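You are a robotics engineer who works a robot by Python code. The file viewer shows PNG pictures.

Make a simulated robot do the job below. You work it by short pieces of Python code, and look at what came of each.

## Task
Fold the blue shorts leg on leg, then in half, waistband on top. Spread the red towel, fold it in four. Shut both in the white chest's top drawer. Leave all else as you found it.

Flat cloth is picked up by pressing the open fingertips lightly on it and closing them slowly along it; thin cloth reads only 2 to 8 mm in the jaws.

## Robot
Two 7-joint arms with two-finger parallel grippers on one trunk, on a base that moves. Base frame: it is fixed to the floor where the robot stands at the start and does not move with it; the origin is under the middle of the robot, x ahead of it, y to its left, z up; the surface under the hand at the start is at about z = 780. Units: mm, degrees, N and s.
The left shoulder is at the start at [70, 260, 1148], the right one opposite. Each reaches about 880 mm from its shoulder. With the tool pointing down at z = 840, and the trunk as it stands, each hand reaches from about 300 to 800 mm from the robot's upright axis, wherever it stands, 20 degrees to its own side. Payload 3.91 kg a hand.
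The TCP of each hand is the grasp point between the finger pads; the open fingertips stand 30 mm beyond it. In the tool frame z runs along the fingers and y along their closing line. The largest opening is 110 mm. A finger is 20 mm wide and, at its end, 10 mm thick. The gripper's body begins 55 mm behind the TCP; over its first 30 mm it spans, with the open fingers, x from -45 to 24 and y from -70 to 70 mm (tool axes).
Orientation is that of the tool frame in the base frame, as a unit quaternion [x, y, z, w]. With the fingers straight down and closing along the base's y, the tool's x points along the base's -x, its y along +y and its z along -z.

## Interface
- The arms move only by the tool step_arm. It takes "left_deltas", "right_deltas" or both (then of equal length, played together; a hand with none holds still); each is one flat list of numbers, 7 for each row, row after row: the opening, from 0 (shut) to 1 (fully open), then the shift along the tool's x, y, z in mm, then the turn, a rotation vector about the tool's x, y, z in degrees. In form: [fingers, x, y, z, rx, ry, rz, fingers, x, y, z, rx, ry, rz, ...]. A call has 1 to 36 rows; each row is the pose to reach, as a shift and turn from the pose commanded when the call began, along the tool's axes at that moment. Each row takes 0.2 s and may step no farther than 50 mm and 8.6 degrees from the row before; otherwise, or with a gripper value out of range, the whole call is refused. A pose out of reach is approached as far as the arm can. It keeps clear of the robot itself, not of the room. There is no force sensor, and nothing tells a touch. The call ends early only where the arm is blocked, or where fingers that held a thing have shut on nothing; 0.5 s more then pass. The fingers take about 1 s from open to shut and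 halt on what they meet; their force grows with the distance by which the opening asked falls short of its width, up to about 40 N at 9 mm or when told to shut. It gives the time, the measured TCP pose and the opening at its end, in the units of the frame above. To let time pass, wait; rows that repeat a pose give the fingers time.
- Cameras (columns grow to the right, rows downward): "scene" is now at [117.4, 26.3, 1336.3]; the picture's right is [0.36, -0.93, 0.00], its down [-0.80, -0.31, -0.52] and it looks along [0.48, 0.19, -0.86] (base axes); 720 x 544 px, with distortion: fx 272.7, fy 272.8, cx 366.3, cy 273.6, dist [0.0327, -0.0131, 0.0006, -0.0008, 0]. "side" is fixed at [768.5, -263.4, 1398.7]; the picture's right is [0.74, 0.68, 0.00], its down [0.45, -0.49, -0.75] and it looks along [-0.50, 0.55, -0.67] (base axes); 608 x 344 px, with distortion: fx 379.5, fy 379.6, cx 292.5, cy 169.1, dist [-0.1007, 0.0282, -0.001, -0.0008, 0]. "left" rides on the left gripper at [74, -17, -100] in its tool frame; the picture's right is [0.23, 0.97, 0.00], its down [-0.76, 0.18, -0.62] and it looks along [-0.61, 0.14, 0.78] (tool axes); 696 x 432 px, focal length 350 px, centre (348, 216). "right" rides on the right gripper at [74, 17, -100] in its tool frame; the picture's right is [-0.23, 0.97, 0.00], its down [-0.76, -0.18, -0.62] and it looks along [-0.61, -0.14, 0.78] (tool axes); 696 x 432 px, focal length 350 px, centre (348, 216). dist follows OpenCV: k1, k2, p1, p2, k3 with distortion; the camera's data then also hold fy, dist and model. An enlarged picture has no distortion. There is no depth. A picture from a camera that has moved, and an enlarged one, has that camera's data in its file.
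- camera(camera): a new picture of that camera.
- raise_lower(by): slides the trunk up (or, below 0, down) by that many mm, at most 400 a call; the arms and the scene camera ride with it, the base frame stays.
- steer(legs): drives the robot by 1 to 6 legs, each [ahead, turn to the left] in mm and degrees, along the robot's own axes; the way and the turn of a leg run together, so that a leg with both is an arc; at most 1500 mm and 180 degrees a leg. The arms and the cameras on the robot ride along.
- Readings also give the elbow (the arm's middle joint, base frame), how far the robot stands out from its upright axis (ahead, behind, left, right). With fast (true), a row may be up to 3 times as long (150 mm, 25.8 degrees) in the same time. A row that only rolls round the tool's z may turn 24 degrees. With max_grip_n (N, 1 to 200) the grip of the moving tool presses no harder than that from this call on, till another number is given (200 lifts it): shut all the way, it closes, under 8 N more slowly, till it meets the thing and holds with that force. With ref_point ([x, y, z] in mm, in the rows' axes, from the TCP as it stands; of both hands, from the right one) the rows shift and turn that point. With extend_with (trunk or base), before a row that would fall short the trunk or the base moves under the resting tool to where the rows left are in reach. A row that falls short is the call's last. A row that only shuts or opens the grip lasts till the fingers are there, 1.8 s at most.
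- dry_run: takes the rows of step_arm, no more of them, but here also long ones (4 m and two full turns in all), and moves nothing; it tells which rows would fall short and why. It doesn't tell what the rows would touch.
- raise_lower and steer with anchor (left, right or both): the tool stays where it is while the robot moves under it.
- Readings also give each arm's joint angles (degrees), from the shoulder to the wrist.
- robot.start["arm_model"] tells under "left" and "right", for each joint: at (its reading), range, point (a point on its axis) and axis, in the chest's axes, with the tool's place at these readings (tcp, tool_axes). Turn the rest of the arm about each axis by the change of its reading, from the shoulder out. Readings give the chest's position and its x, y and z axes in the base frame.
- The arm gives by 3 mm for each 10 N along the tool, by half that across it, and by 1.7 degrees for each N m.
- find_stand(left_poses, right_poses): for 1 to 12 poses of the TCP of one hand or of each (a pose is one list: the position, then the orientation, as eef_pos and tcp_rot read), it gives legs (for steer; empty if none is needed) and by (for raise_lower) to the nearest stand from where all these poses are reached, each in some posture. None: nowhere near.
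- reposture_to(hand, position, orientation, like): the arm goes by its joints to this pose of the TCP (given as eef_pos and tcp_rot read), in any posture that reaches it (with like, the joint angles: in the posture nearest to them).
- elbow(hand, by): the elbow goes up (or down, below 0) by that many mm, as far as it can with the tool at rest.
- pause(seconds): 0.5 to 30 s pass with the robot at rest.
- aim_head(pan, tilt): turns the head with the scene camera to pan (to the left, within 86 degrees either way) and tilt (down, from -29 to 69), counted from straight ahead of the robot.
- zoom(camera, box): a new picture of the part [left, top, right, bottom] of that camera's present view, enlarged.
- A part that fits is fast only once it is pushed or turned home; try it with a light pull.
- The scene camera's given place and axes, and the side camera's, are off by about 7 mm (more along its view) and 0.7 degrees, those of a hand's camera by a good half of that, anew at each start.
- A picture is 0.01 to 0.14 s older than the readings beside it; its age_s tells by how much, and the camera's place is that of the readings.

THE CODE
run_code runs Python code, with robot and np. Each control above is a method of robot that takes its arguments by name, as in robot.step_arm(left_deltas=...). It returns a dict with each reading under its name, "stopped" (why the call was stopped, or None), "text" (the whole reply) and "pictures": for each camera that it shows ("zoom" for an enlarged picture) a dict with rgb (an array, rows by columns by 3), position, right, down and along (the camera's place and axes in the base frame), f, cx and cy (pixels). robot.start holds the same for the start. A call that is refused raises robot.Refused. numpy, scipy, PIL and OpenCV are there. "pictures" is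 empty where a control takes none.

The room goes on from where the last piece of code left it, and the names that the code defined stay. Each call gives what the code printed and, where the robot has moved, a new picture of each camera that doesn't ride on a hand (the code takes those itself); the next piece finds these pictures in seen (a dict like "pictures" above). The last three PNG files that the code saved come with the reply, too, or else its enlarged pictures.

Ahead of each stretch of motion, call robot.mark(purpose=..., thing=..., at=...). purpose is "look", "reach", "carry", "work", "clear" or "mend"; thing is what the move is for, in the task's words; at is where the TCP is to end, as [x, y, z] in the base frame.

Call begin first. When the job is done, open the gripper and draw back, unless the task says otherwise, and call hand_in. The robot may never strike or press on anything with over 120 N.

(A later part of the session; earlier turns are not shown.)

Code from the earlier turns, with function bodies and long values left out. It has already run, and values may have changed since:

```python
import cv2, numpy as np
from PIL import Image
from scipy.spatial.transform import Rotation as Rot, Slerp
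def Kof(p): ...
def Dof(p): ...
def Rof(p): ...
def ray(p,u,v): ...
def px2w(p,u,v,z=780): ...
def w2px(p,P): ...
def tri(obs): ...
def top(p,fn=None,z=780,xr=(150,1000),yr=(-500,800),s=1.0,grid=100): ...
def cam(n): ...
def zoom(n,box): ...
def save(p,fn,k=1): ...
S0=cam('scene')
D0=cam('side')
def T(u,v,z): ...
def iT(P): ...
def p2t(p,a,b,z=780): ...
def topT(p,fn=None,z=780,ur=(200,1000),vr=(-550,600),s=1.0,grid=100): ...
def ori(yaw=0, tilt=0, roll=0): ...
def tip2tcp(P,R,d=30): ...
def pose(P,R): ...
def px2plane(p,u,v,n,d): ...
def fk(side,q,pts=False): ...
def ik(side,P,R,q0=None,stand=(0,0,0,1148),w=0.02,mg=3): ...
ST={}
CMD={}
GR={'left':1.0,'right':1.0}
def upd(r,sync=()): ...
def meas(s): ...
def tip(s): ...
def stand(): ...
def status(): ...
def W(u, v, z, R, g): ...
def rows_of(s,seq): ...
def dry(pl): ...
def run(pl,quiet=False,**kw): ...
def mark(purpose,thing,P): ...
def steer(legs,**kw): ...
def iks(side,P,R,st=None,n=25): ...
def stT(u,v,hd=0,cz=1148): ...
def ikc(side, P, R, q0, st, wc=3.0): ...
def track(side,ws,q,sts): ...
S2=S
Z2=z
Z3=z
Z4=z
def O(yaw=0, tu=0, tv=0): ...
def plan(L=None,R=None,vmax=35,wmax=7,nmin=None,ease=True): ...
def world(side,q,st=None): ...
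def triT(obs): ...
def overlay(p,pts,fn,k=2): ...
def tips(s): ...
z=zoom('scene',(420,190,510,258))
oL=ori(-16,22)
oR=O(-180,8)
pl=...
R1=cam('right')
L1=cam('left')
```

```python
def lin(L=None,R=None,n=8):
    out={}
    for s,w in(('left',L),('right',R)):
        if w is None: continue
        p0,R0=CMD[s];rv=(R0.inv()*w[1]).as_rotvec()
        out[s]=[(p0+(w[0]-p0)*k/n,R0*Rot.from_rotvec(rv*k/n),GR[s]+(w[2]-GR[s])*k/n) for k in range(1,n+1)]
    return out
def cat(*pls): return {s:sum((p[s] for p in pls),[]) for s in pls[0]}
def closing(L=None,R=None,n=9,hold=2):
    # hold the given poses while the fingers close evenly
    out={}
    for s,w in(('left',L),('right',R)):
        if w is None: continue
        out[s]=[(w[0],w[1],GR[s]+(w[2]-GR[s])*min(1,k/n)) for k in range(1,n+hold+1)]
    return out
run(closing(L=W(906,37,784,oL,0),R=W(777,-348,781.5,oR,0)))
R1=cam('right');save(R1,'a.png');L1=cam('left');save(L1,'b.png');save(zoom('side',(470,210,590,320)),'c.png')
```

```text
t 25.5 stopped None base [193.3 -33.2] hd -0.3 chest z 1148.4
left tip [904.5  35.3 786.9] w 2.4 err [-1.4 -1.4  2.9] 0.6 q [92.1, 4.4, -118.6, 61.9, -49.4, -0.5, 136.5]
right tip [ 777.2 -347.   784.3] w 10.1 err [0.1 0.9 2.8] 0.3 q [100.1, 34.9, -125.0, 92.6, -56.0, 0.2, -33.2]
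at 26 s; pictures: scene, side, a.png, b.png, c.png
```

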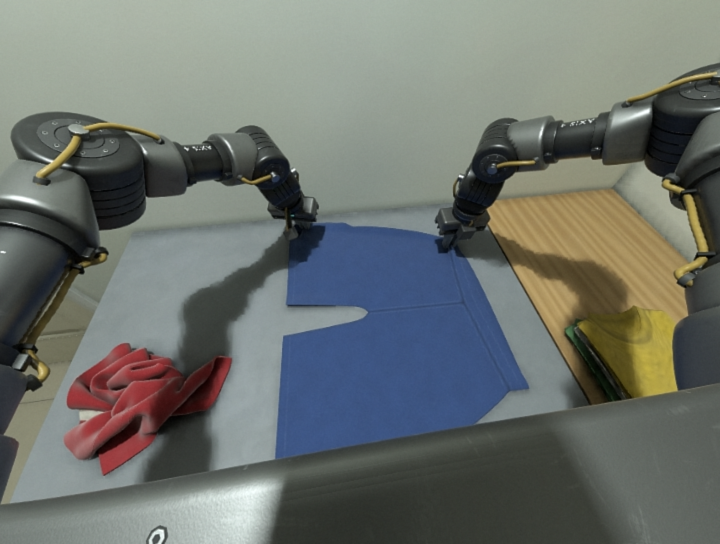

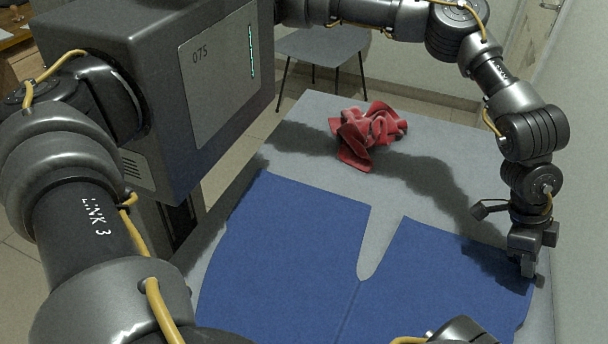

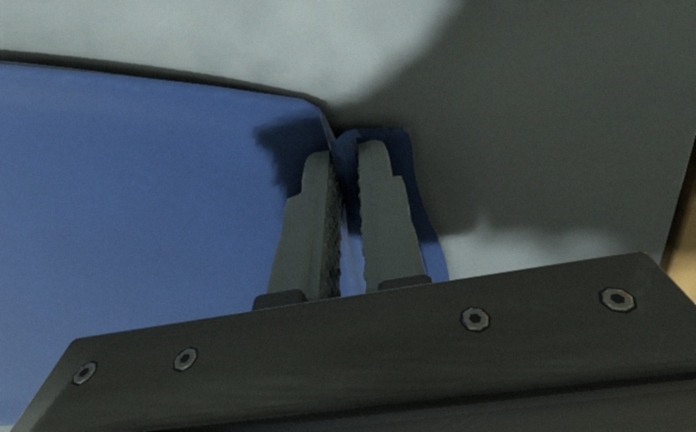

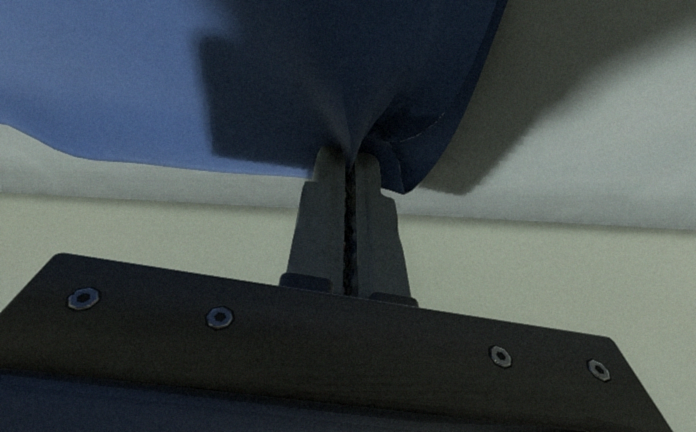

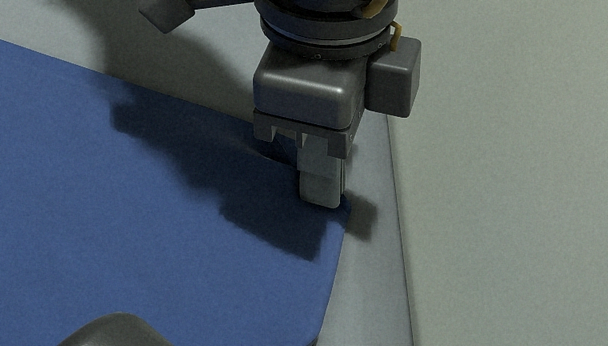

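```python
mark('work','blue shorts',T(800,40,985))
pl=plan(L=[W(895,37,815,oL,0),W(858,38,885,oL,0),W(805,40,960,oL,0)],R=[W(776,-348,800,oR,0),W(770,-348,828,oR,0),W(760,-348,855,oR,0)],vmax=[20,30,30]);dry(pl)
run(pl)
R1=cam('right');save(R1,'a.png');L1=cam('left');save(L1,'b.png')
for cz in(1148,1230):
  for yw in(-16,-24,-32):
    for tl in(22,14):
        w=W(300,57,795,ori(yw,tl),0);q,e,m=ikc('left',w[0],w[1],[95,18,-105,120,-70,-20,160],stT(-147,-33,0,cz));print(cz,yw,tl,q,round(e,1),round(m))
```

```text
dry 9 every row is in reach
t 27.7 stopped None base [193.3 -33.2] hd -0.3 chest z 1147.9
left tip [804.   39.5 960.4] w 2.4 err [-0.9 -0.3  0.4] 0.5 q [112.3, 14.3, -107.9, 96.9, -66.1, -0.1, 157.8]
right tip [ 759.7 -347.4  854.6] w 10.1 err [-0.3  0.5 -0.4] 0.3 q [109.2, 37.7, -123.7, 100.8, -61.8, 4.0, -28.9]
1148 -16 22 [ 79.3  21.  -93.4 123.8 -83.  -32.6 171. ] 22.1 1
1148 -16 14 [ 82.9  18.3 -94.9 118.7 -83.  -21.8 171. ] 14.1 1
1148 -24 22 [  84.6   19.  -100.6  126.3  -79.   -32.9  171. ] 3.8 1
1148 -24 14 [  93.6   15.3 -110.1  121.6  -69.3  -20.6  169.9] 0.3 2
1148 -32 22 [  94.7   18.  -115.1  127.   -61.2  -31.4  161.6] 0.1 10
1148 -32 14 [  96.7   15.7 -114.7  121.8  -62.3  -19.5  160.4] 0.1 12
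1230 -16 22 [  72.    17.3 -101.6  116.4  -78.6  -44.6  171. ] 1.2 1
1230 -16 14 [  78.5   15.2 -107.   112.2  -72.7  -31.5  169.2] 0.3 3
1230 -24 22 [  78.6   18.  -111.3  117.7  -64.9  -42.   160.4] 0.1 12
1230 -24 14 [  82.2   15.5 -112.6  113.1  -65.   -29.7  160.2] 0.1 12
1230 -32 22 [  80.4   20.1 -114.1  118.   -57.1  -39.9  147.7] 0.0 24
1230 -32 14 [  84.3   16.1 -115.9  113.4  -59.4  -28.   150.6] 0.0 21
at 28 s; pictures: scene, side, a.png, b.png
```

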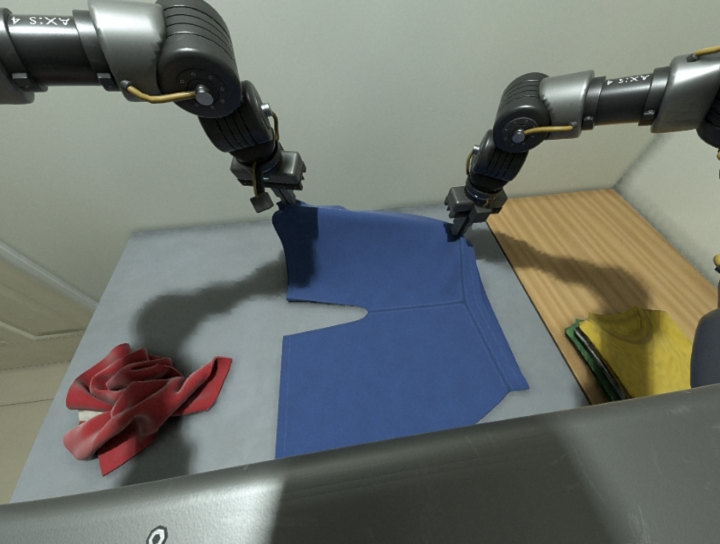

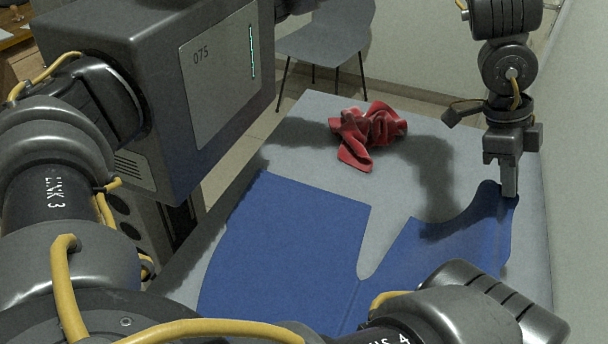

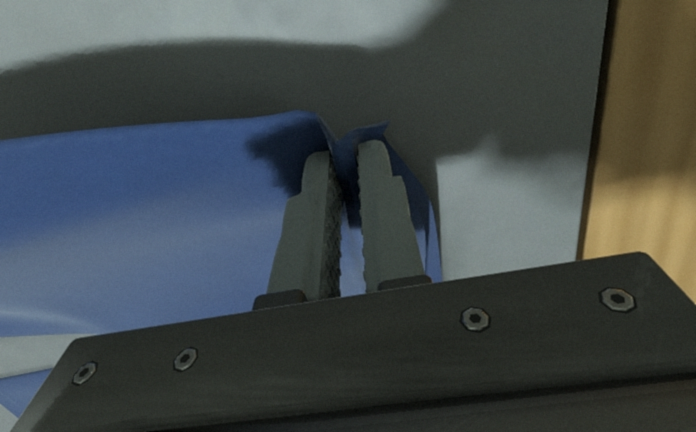

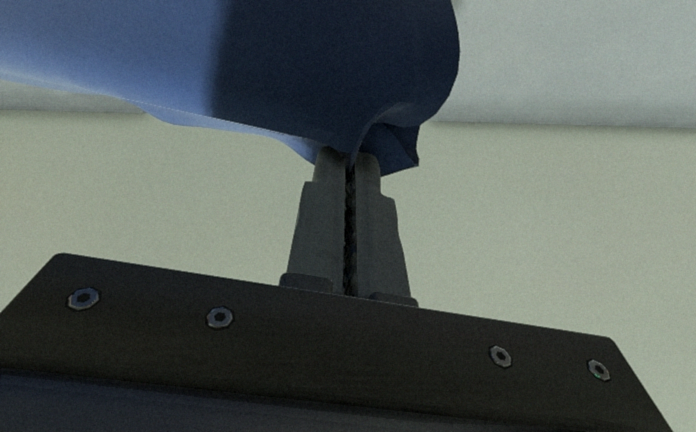

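```python
mark('work','blue shorts',T(565,45,1035))
pl=plan(L=[W(765,42,1005,oL,0)],R=[W(700,-346,915,oR,0)],vmax=30);dry(pl)
run(pl)
r=steer([[-195,0]])
R1=cam('right');save(R1,'a.png');L1=cam('left');save(L1,'b.png')
```

```text
dry 5 every row is in reach
t 29.7 stopped None base [193.3 -33.2] hd -0.3 chest z 1148.9
left tip [ 764.5   41.8 1005.1] w 2.4 err [-0.4  0.1  0.1] 0.6 q [118.2, 16.1, -104.8, 105.7, -69.5, 3.2, 165.0]
right tip [ 700.9 -345.7  914.4] w 10.1 err [ 0.8  0.3 -0.6] 0.2 q [117.8, 43.0, -120.6, 116.6, -68.6, 5.6, -19.6]
t 31.8 stopped None base [  2.1 -30.9] hd -0.1 chest z 1148.9
left tip [ 567.4   41.9 1005.7] w 2.4 err [0. 0. 0.] 0.0 q [118.1, 16.0, -104.9, 105.7, -69.5, 3.2, 165.0]
right tip [ 503.2 -345.3  915.1] w 10.1 err [0. 0. 0.] 0.0 q [117.8, 42.9, -120.6, 116.5, -68.6, 5.6, -19.7]
at 32 s; pictures: scene, side, a.png, b.png
```

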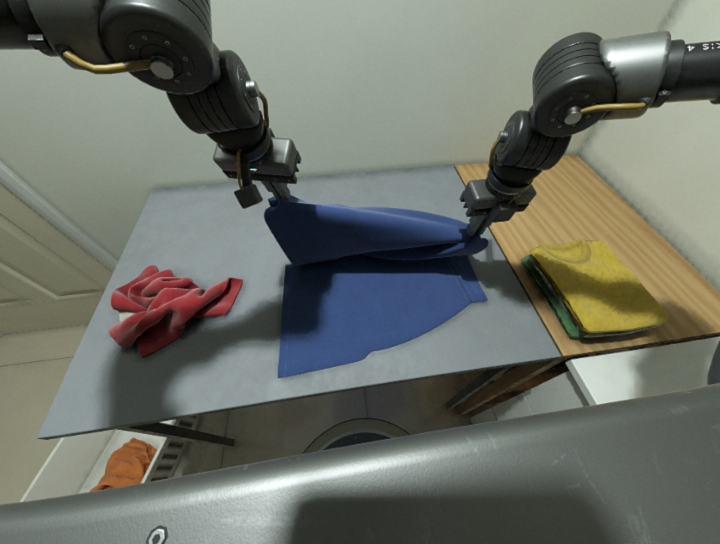

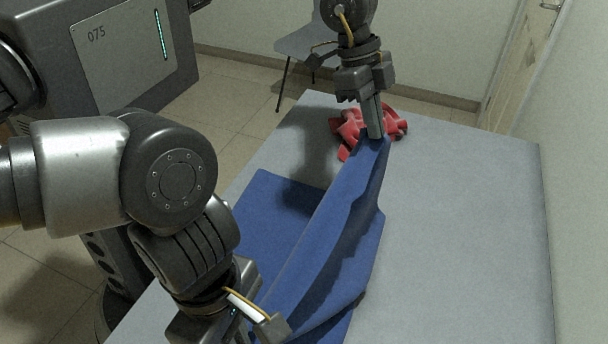

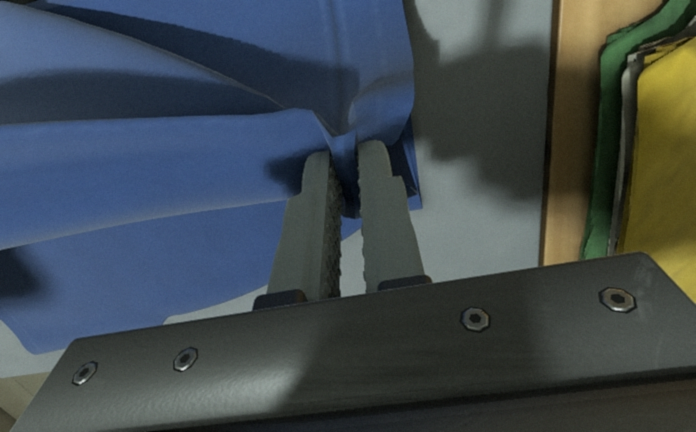

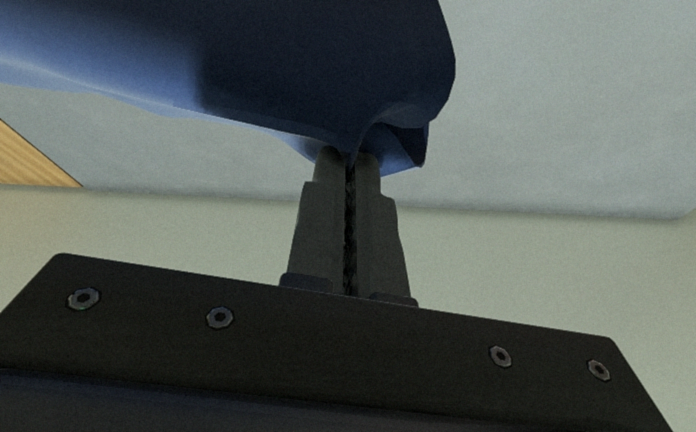

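```python
S=cam('scene');topT(S,'a.png',z=783,ur=(100,900),vr=(-550,700))
save(zoom('side',(220,110,460,344)),'b.png',1.5)
for u0 in(-200,-280,-340):
  for tl in(40,55,65):
    for yw in(-16,0):
        w=W(300,57,800,ori(yw,tl),0);q,e,m=ikc('left',w[0],w[1],ST['left_joint angles'],stT(u0,-31));print('L',u0,tl,yw,q,round(e,1),round(m))
    w=W(425,-340,805,O(-180,tl),0);q,e,m=ikc('right',w[0],w[1],ST['right_joint angles'],stT(u0,-31));print('R',u0,tl,q,round(e,1),round(m))
```

```text
L -200 40 -16 [ 74.2  21.9 -93.8 124.4 -83.  -57.2 171. ] 9.0 1
L -200 40 0 [ 66.3  23.3 -85.4 120.2 -83.  -61.2 171. ] 47.9 1
R -200 40 [  90.    46.8 -113.6  108.   -42.3  -40.2  -41. ] 0.0 33
L -200 55 -16 [ 64.2  29.3 -97.  128.  -45.  -82.6 132.9] 0.0 16
L -200 55 0 [  50.6   25.5  -87.6  125.2  -19.3 -100.2  106.8] 0.0 15
R -200 55 [  80.5   52.2 -115.7  112.8   -8.2  -56.3  -67.7] 0.0 31
L -200 65 -16 [  85.4   11.5 -134.8  126.6  -39.6  -94.3  167.1] 0.5 5
L -200 65 0 [  66.2   19.8 -111.9  123.4  -23.1 -105.7  133. ] 0.1 9
R -200 65 [  68.6   52.3 -116.2  111.7   32.5  -57.1 -101.7] 0.0 31
L -280 40 -16 [  83.2   22.4 -103.6  110.5  -58.9  -48.6  151.9] 0.0 20
L -280 40 0 [ 73.8  16.9 -88.7 104.7 -83.  -55.2 171. ] 12.8 1
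R -280 40 [  90.1   39.5 -114.    89.6  -37.8  -29.3  -47.4] 0.0 33
L -280 55 -16 [  82.3   25.8 -118.2  115.7  -20.5  -67.2  127.8] 0.0 28
L -280 55 0 [ 47.9  21.6 -68.5 111.8 -49.8 -88.6 119.9] 0.0 26
R -280 55 [  83.5   44.3 -115.9   96.4  -13.3  -45.2  -62. ] 0.0 31
L -280 65 -16 [  95.9    3.9 -146.   115.2  -25.4  -78.9  167.6] 11.9 1
L -280 65 0 [  69.5   19.9 -105.7  111.6  -37.1  -91.5  141.8] 0.0 23
R -280 65 [  76.5   45.5 -117.4   96.8   13.1  -50.   -81.1] 0.0 30
L -340 40 -16 [  86.8   20.9 -108.6   98.5  -47.1  -39.6  141.4] 0.0 31
L -340 40 0 [ 78.3  14.9 -93.   92.9 -72.  -50.3 160.8] 0.1 11
R -340 40 [  89.2   32.6 -114.5   72.9  -35.3  -19.8  -51.9] 0.0 32
L -340 55 -16 [  82.9   24.9 -116.7  104.7  -18.1  -56.9  123.6] 0.0 30
L -340 55 0 [ 67.7  19.4 -89.   99.7 -54.4 -73.9 142.4] 0.0 30
R -340 55 [  84.    37.8 -115.9   81.8  -14.4  -35.9  -60.8] 0.0 31
L -340 65 -16 [  74.2   27.1 -120.4  104.5   22.5  -61.    88.3] 0.0 27
L -340 65 0 [  78.1   16.6 -114.7  101.6  -30.2  -79.7  143.5] 0.0 28
R -340 65 [  78.5   39.2 -117.4   83.1    5.7  -42.1  -72.9] 0.0 30
at 34 s; pictures: a.png, b.png
```

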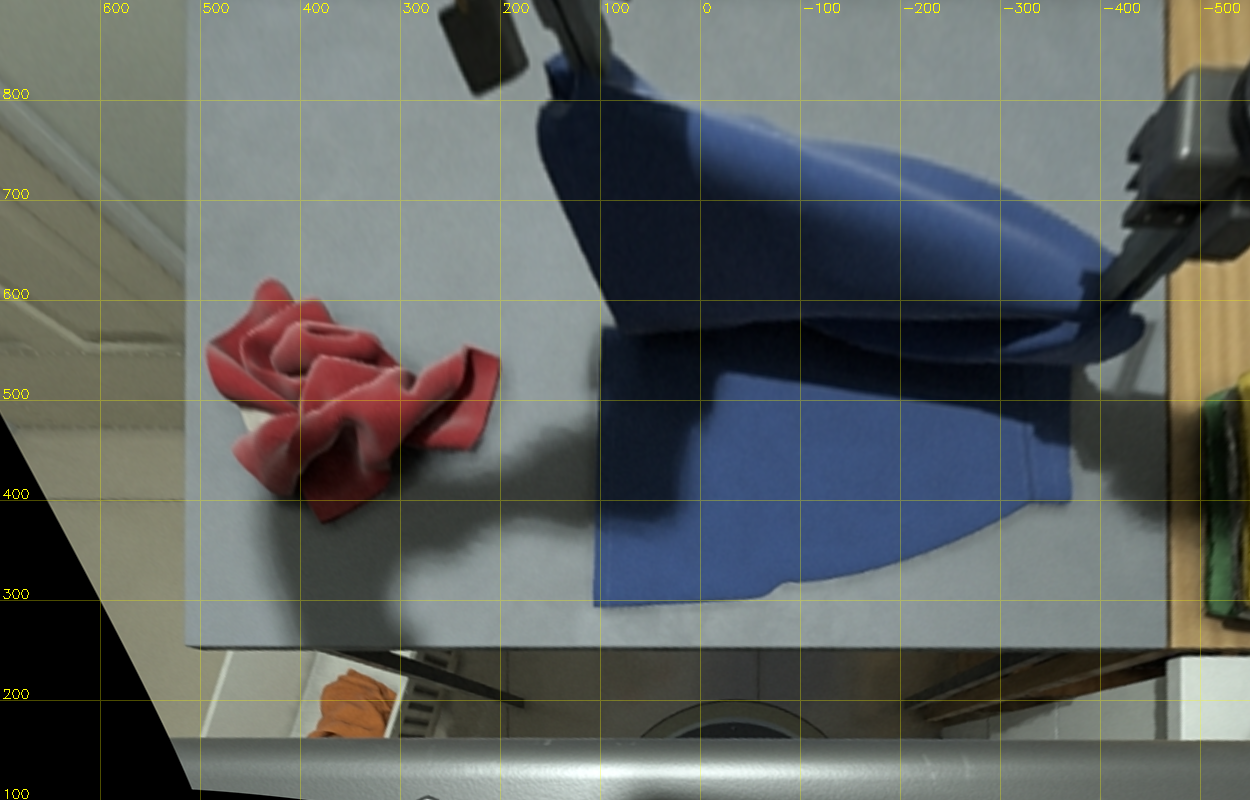

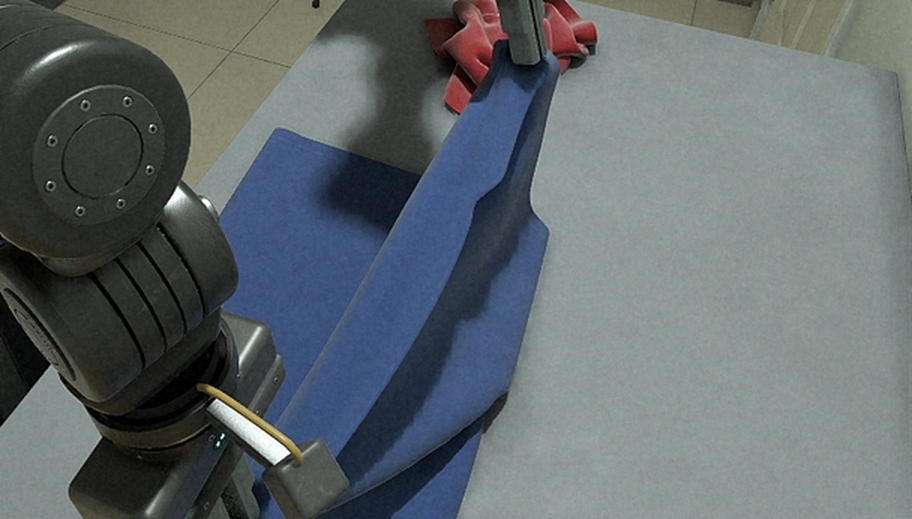

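```python
pl=plan(L=[W(560,45,1000,ori(-18,36),0)],R=[W(490,-343,905,O(-180,30),0)],vmax=30,wmax=6);r=dry(pl)
if 'every row' in r['text']:
    mark('work','blue shorts',T(542,50,1025))
    run(pl)
    r=steer([[-235,0]],anchor='both')
    pl=plan(L=[W(470,50,975,ori(-14,52),0),W(370,54,905,ori(-10,65),0),W(325,56,845,ori(-8,68),0)],R=[W(470,-342,888,O(-180,48),0),W(445,-341,860,O(-180,60),0),W(432,-340,835,O(-180,64),0)],vmax=30,wmax=6);dry(pl)
```

```text
dry 5 every row is in reach
t 35.1 stopped None base [  2.2 -30.8] hd -0.1 chest z 1149.5
left tip [561.6  44.5 999. ] w 2.4 err [ 1.7 -0.6 -1. ] 0.3 q [115.3, 19.8, -102.8, 119.9, -69.9, -16.9, 172.4]
right tip [ 491.  -342.2  904.3] w 10.1 err [ 1.   0.8 -0.8] 0.2 q [115.1, 48.1, -121.3, 137.1, -66.7, -27.4, -6.2]
t 40.7 stopped None base [-240.9  -29.9] hd -0.1 chest z 1149.3
left tip [553.5  47.5 999. ] w 2.4 err [0. 0. 0.] 0.0 q [105.3, 6.1, -107.8, 52.9, -55.3, 3.0, 124.4]
right tip [ 485.5 -339.8  904.4] w 10.1 err [0. 0. 0.] 0.0 q [105.1, 32.5, -118.0, 79.6, -52.3, -6.1, -42.2]
dry 12 every row is in reach
at 41 s; pictures: scene, side
```

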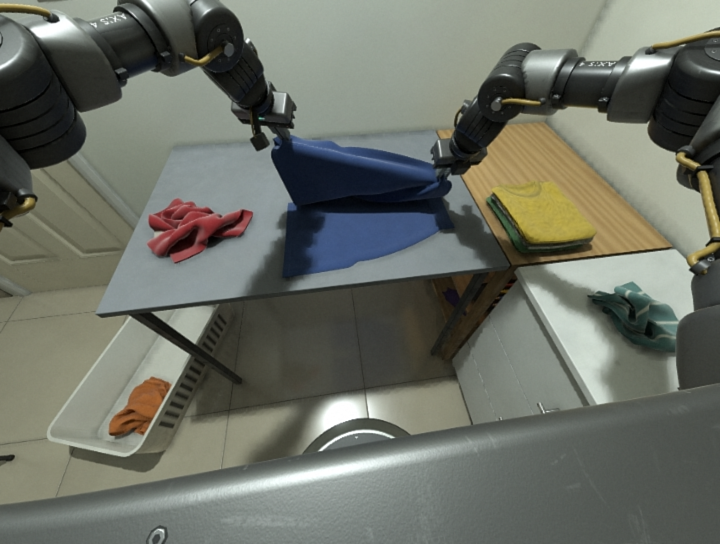

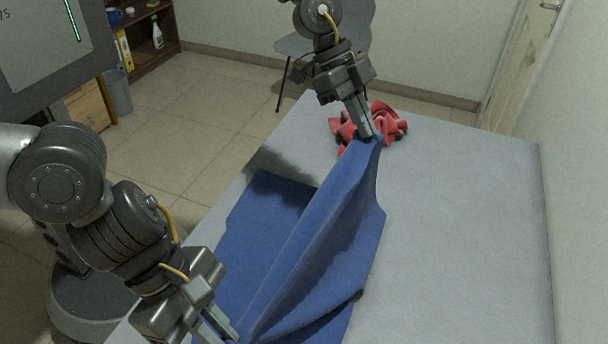

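```python
S5=seen['scene']
mark('work','blue shorts',T(297,60,856))
run(pl)
R1=cam('right');save(R1,'a.png');L1=cam('left');save(L1,'b.png');save(zoom('scene',(250,160,500,300)),'c.png',1.5)
```

```text
t 43.9 stopped None base [-240.9  -29.8] hd -0.1 chest z 1149.0
left tip [324.3  53.9 846.1] w 2.4 err [-0.8 -1.8  0.9] 0.8 q [68.5, 21.1, -95.5, 119.6, -71.9, -92.5, 163.8]
right tip [ 430.7 -338.9  834.9] w 10.1 err [-1.3  1.  -0.1] 0.4 q [83.6, 48.5, -123.2, 107.0, 10.8, -54.9, -77.6]
at 44 s; pictures: scene, side, a.png, b.png, c.png
```

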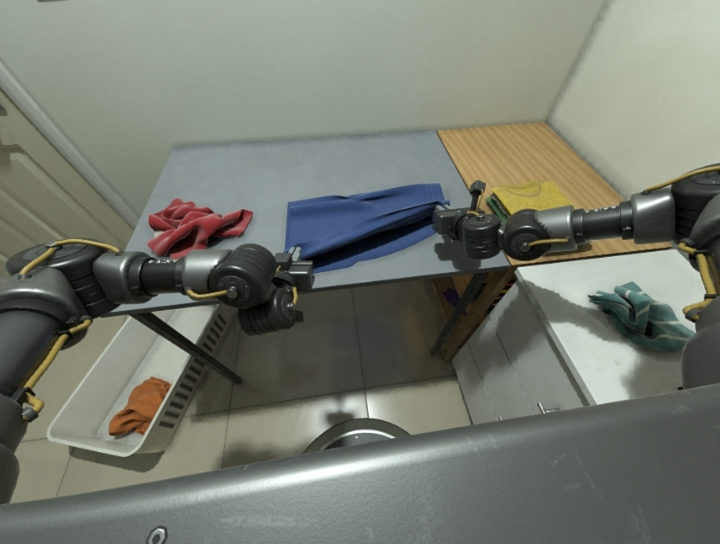

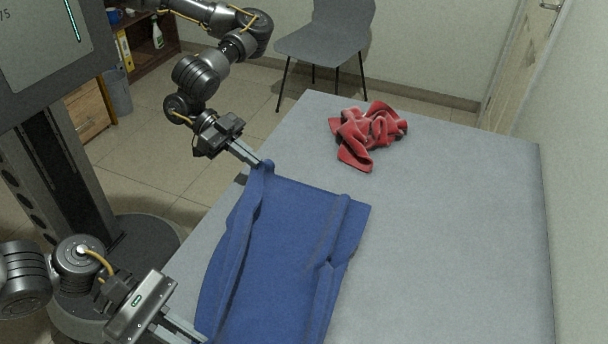

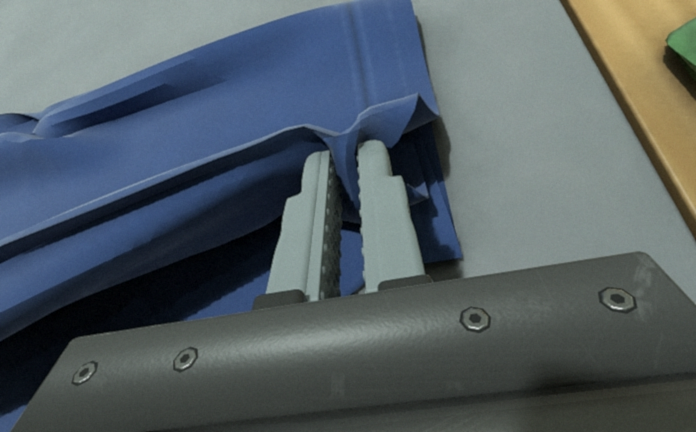

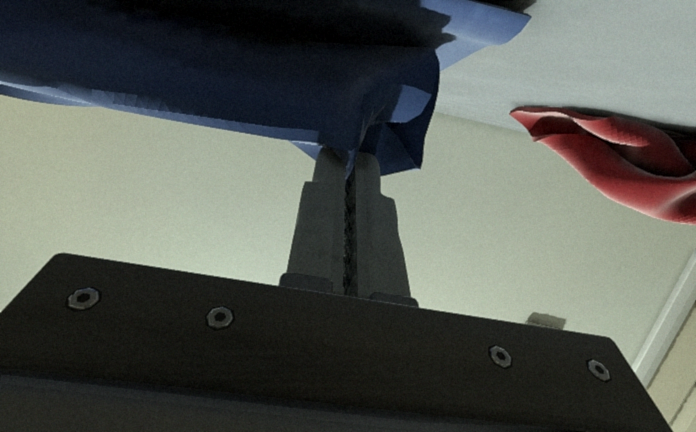

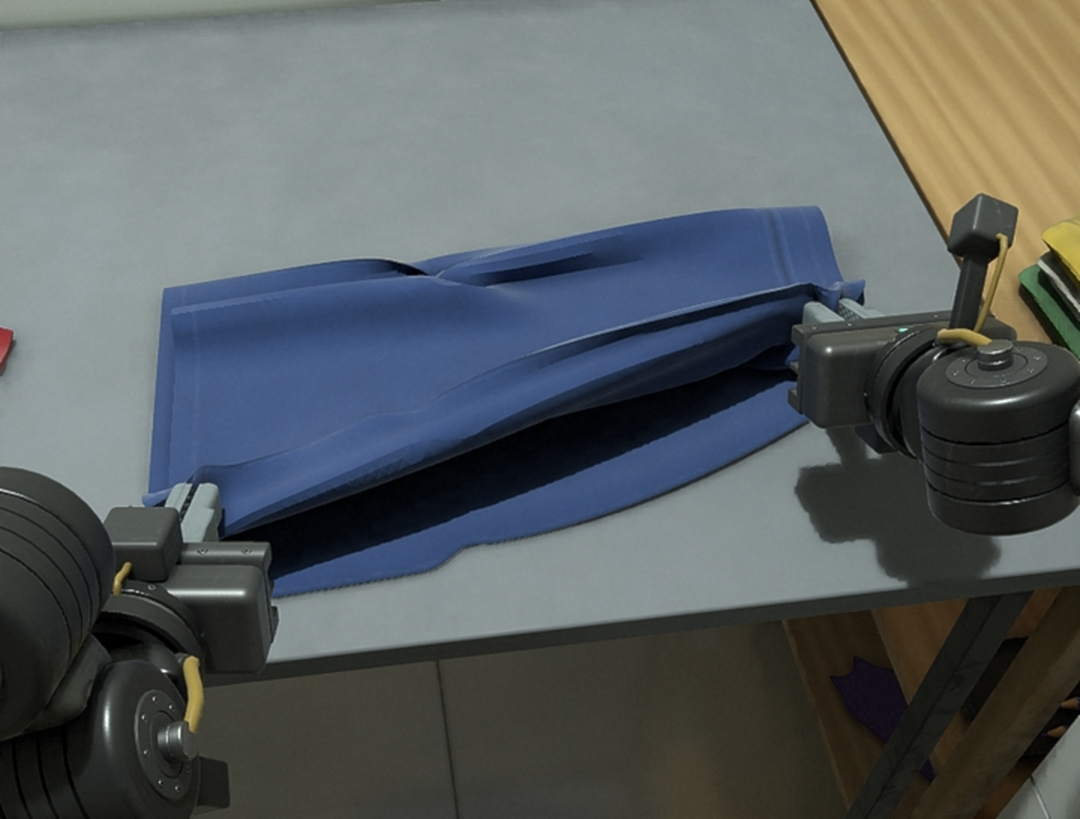

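```python
zs=zoom('side',(190,130,400,344));save(zs,'a.png',2)
zc=zoom('scene',(260,160,470,300));topT(zc,'b.png',z=790,ur=(220,680),vr=(-450,200),s=2,grid=50)
topT(zs,'c.png',z=790,ur=(220,680),vr=(-450,200),s=2,grid=50)
```

```text
at 44 s; pictures: a.png, b.png, c.png
```

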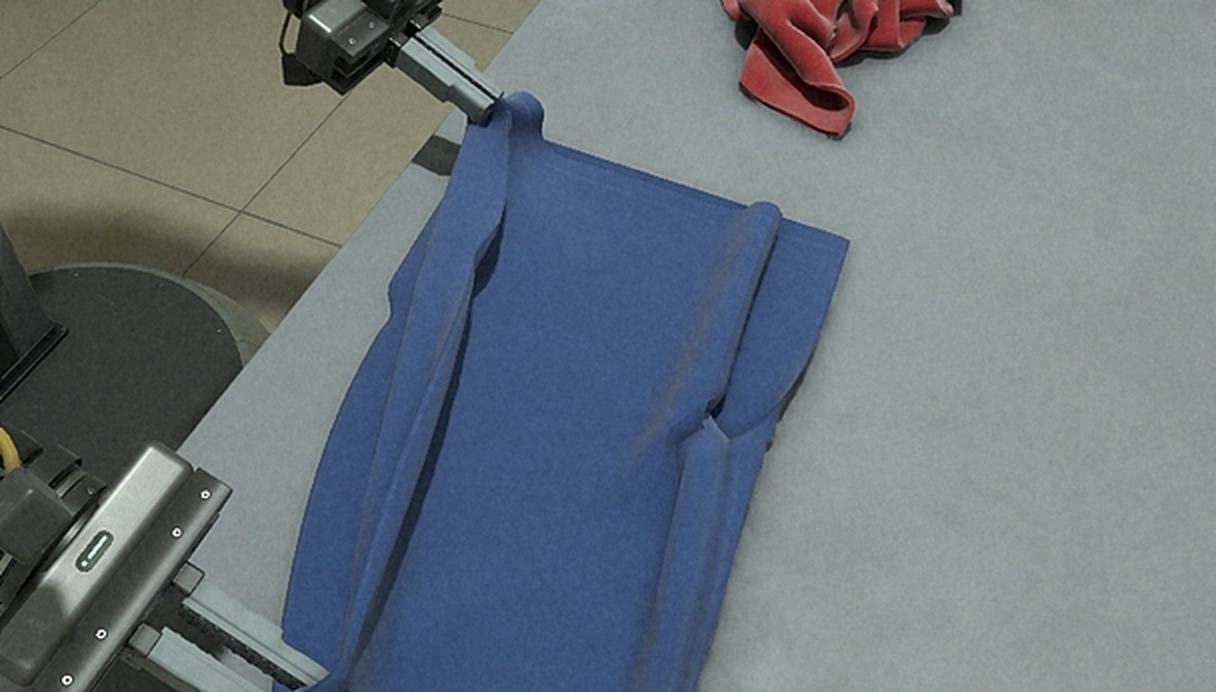

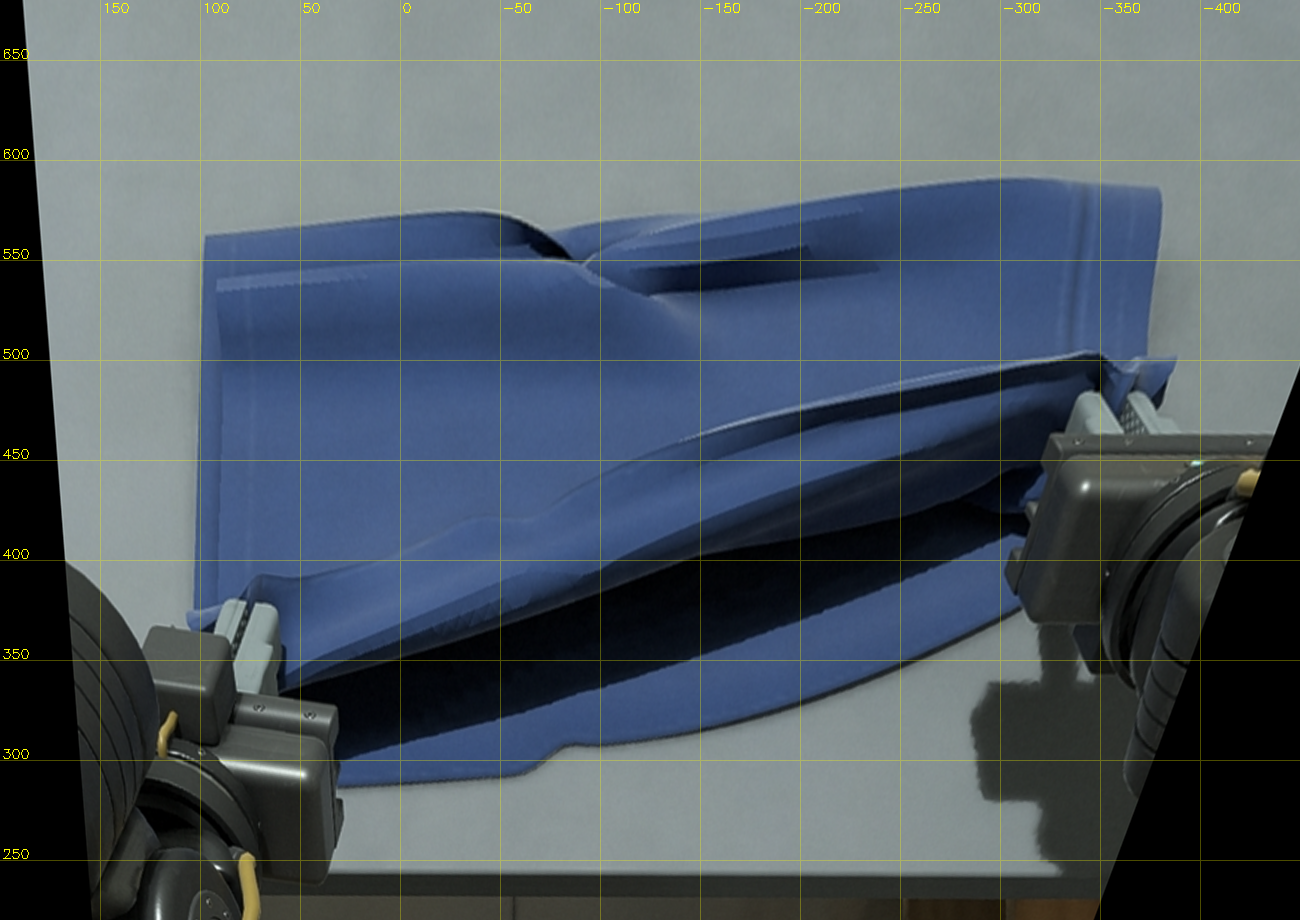

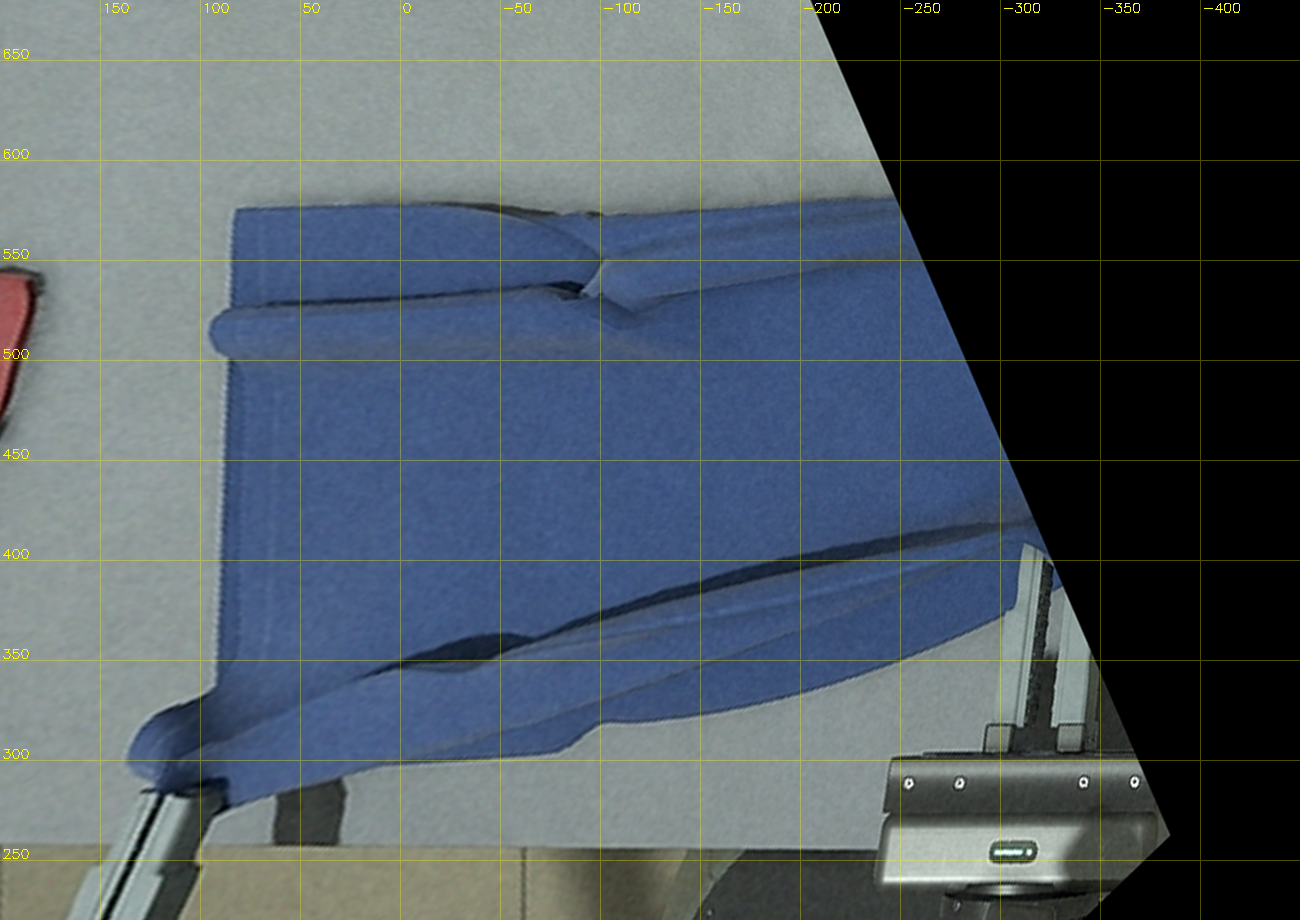

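```python
pl=plan(L=[W(420,50,925,ori(-10,66),0),W(520,47,1005,ori(-10,62),0),W(595,45,1035,ori(-10,60),0)],R=[W(480,-340,875,O(-180,62),0),W(535,-341,915,O(-180,60),0),W(580,-342,935,O(-180,58),0)],vmax=35);r=dry(pl)
if 'every row' in r['text']:
    mark('mend','blue shorts',T(570,50,1050))
    run(pl)
    save(zoom('side',(190,60,470,344)),'a.png',2);save(zoom('scene',(250,100,500,300)),'c.png',1.5)
```

```text
dry 11 every row is in reach
t 46.7 stopped None base [-240.9  -29.8] hd -0.1 chest z 1149.5
left tip [ 594.9   44.3 1035.2] w 2.4 err [-0.2 -0.6  0.1] 0.4 q [102.1, 12.3, -106.0, 67.5, -38.4, -26.7, 130.1]
right tip [ 579.7 -342.1  935.2] w 9.8 err [-0.2 -0.1  0.3] 0.2 q [94.0, 35.9, -108.9, 76.2, -27.5, -28.7, -59.5]
at 48 s; pictures: scene, side, a.png, c.png
```

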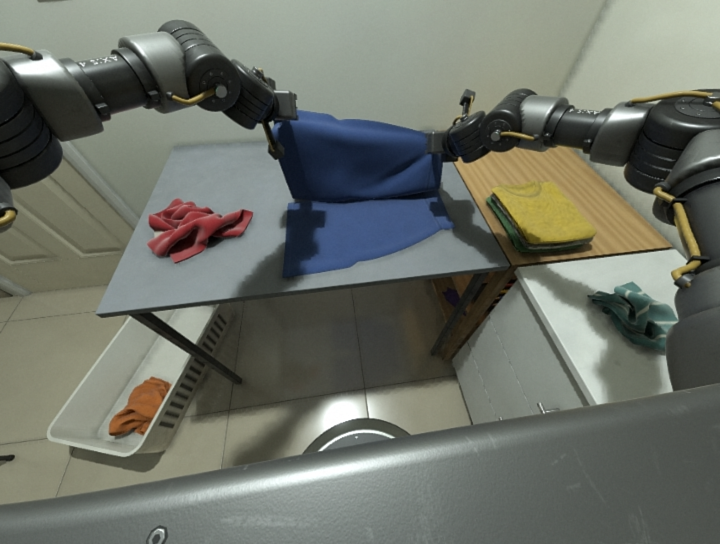

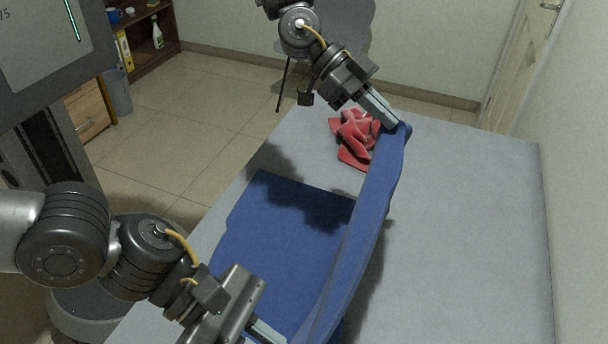

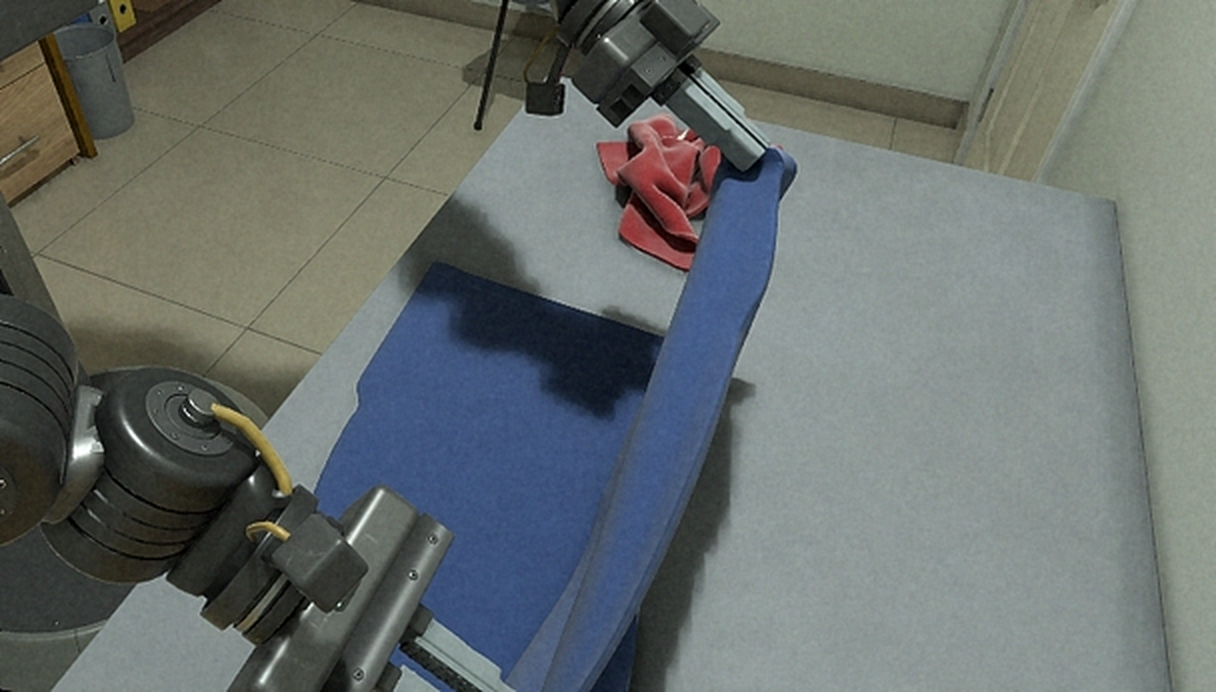

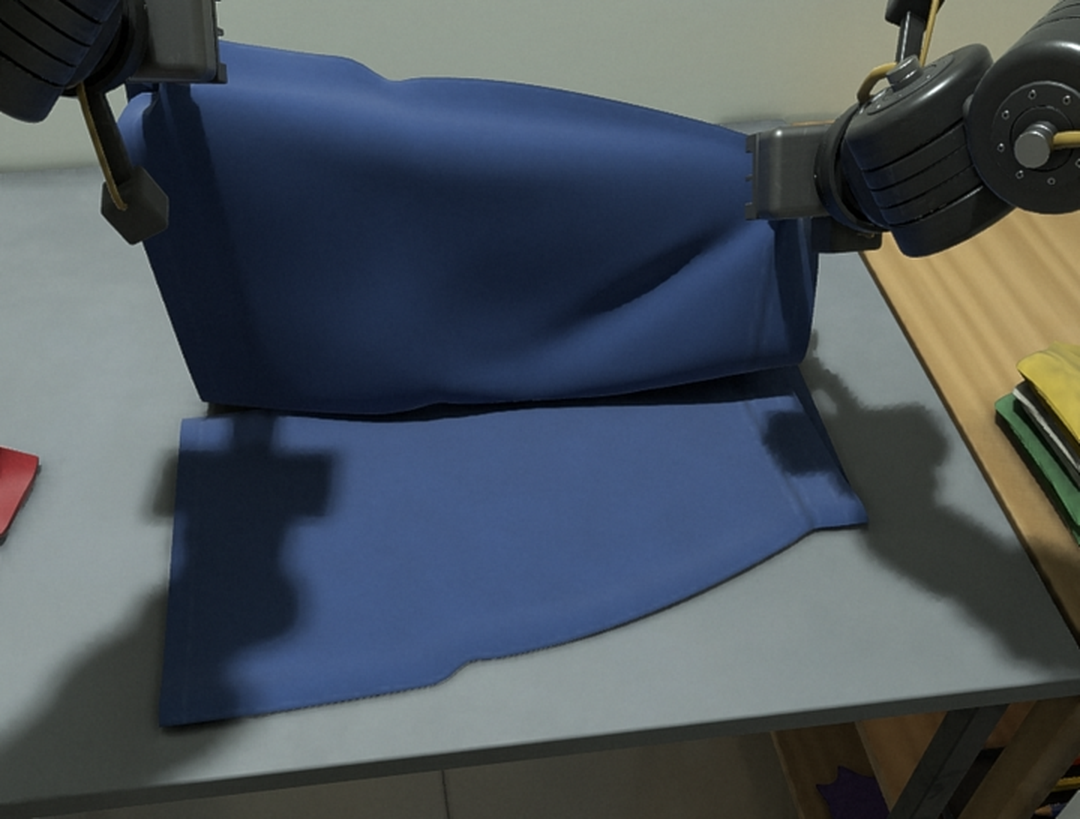

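```python
pl=plan(L=[W(530,52,1008,ori(-10,62),0),W(460,56,953,ori(-9,66),0),W(395,58,885,ori(-8,69),0),W(345,58,820,ori(-8,70),0)],R=[W(548,-338,917,O(-180,60),0),W(508,-337,885,O(-180,63),0),W(475,-337,850,O(-180,65),0),W(450,-337,822,O(-180,65),0)],vmax=25);r=dry(pl)
if 'every row' in r['text']:
    mark('work','blue shorts',T(317,62,830))
    run(pl)
    zs=zoom('side',(190,130,400,344));save(zs,'a.png',2)
    zc=zoom('scene',(260,160,470,300));topT(zc,'b.png',z=790,ur=(220,680),vr=(-450,200),s=2,grid=50);save(cam('right'),'c.png')
```

```text
dry 15 every row is in reach
t 52.1 stopped None base [-240.8  -29.9] hd -0.1 chest z 1148.0
left tip [345.4  56.8 820.8] w 2.4 err [ 0.3 -1.2  0.5] 0.4 q [90.5, 10.3, -137.9, 114.8, -20.7, -87.9, 155.8]
right tip [ 448.5 -335.3  821.2] w 10.1 err [-1.5  1.6 -0.8] 0.3 q [82.3, 45.6, -124.0, 101.9, 13.3, -53.2, -77.5]
at 52 s; pictures: scene, side, a.png, b.png, c.png
```

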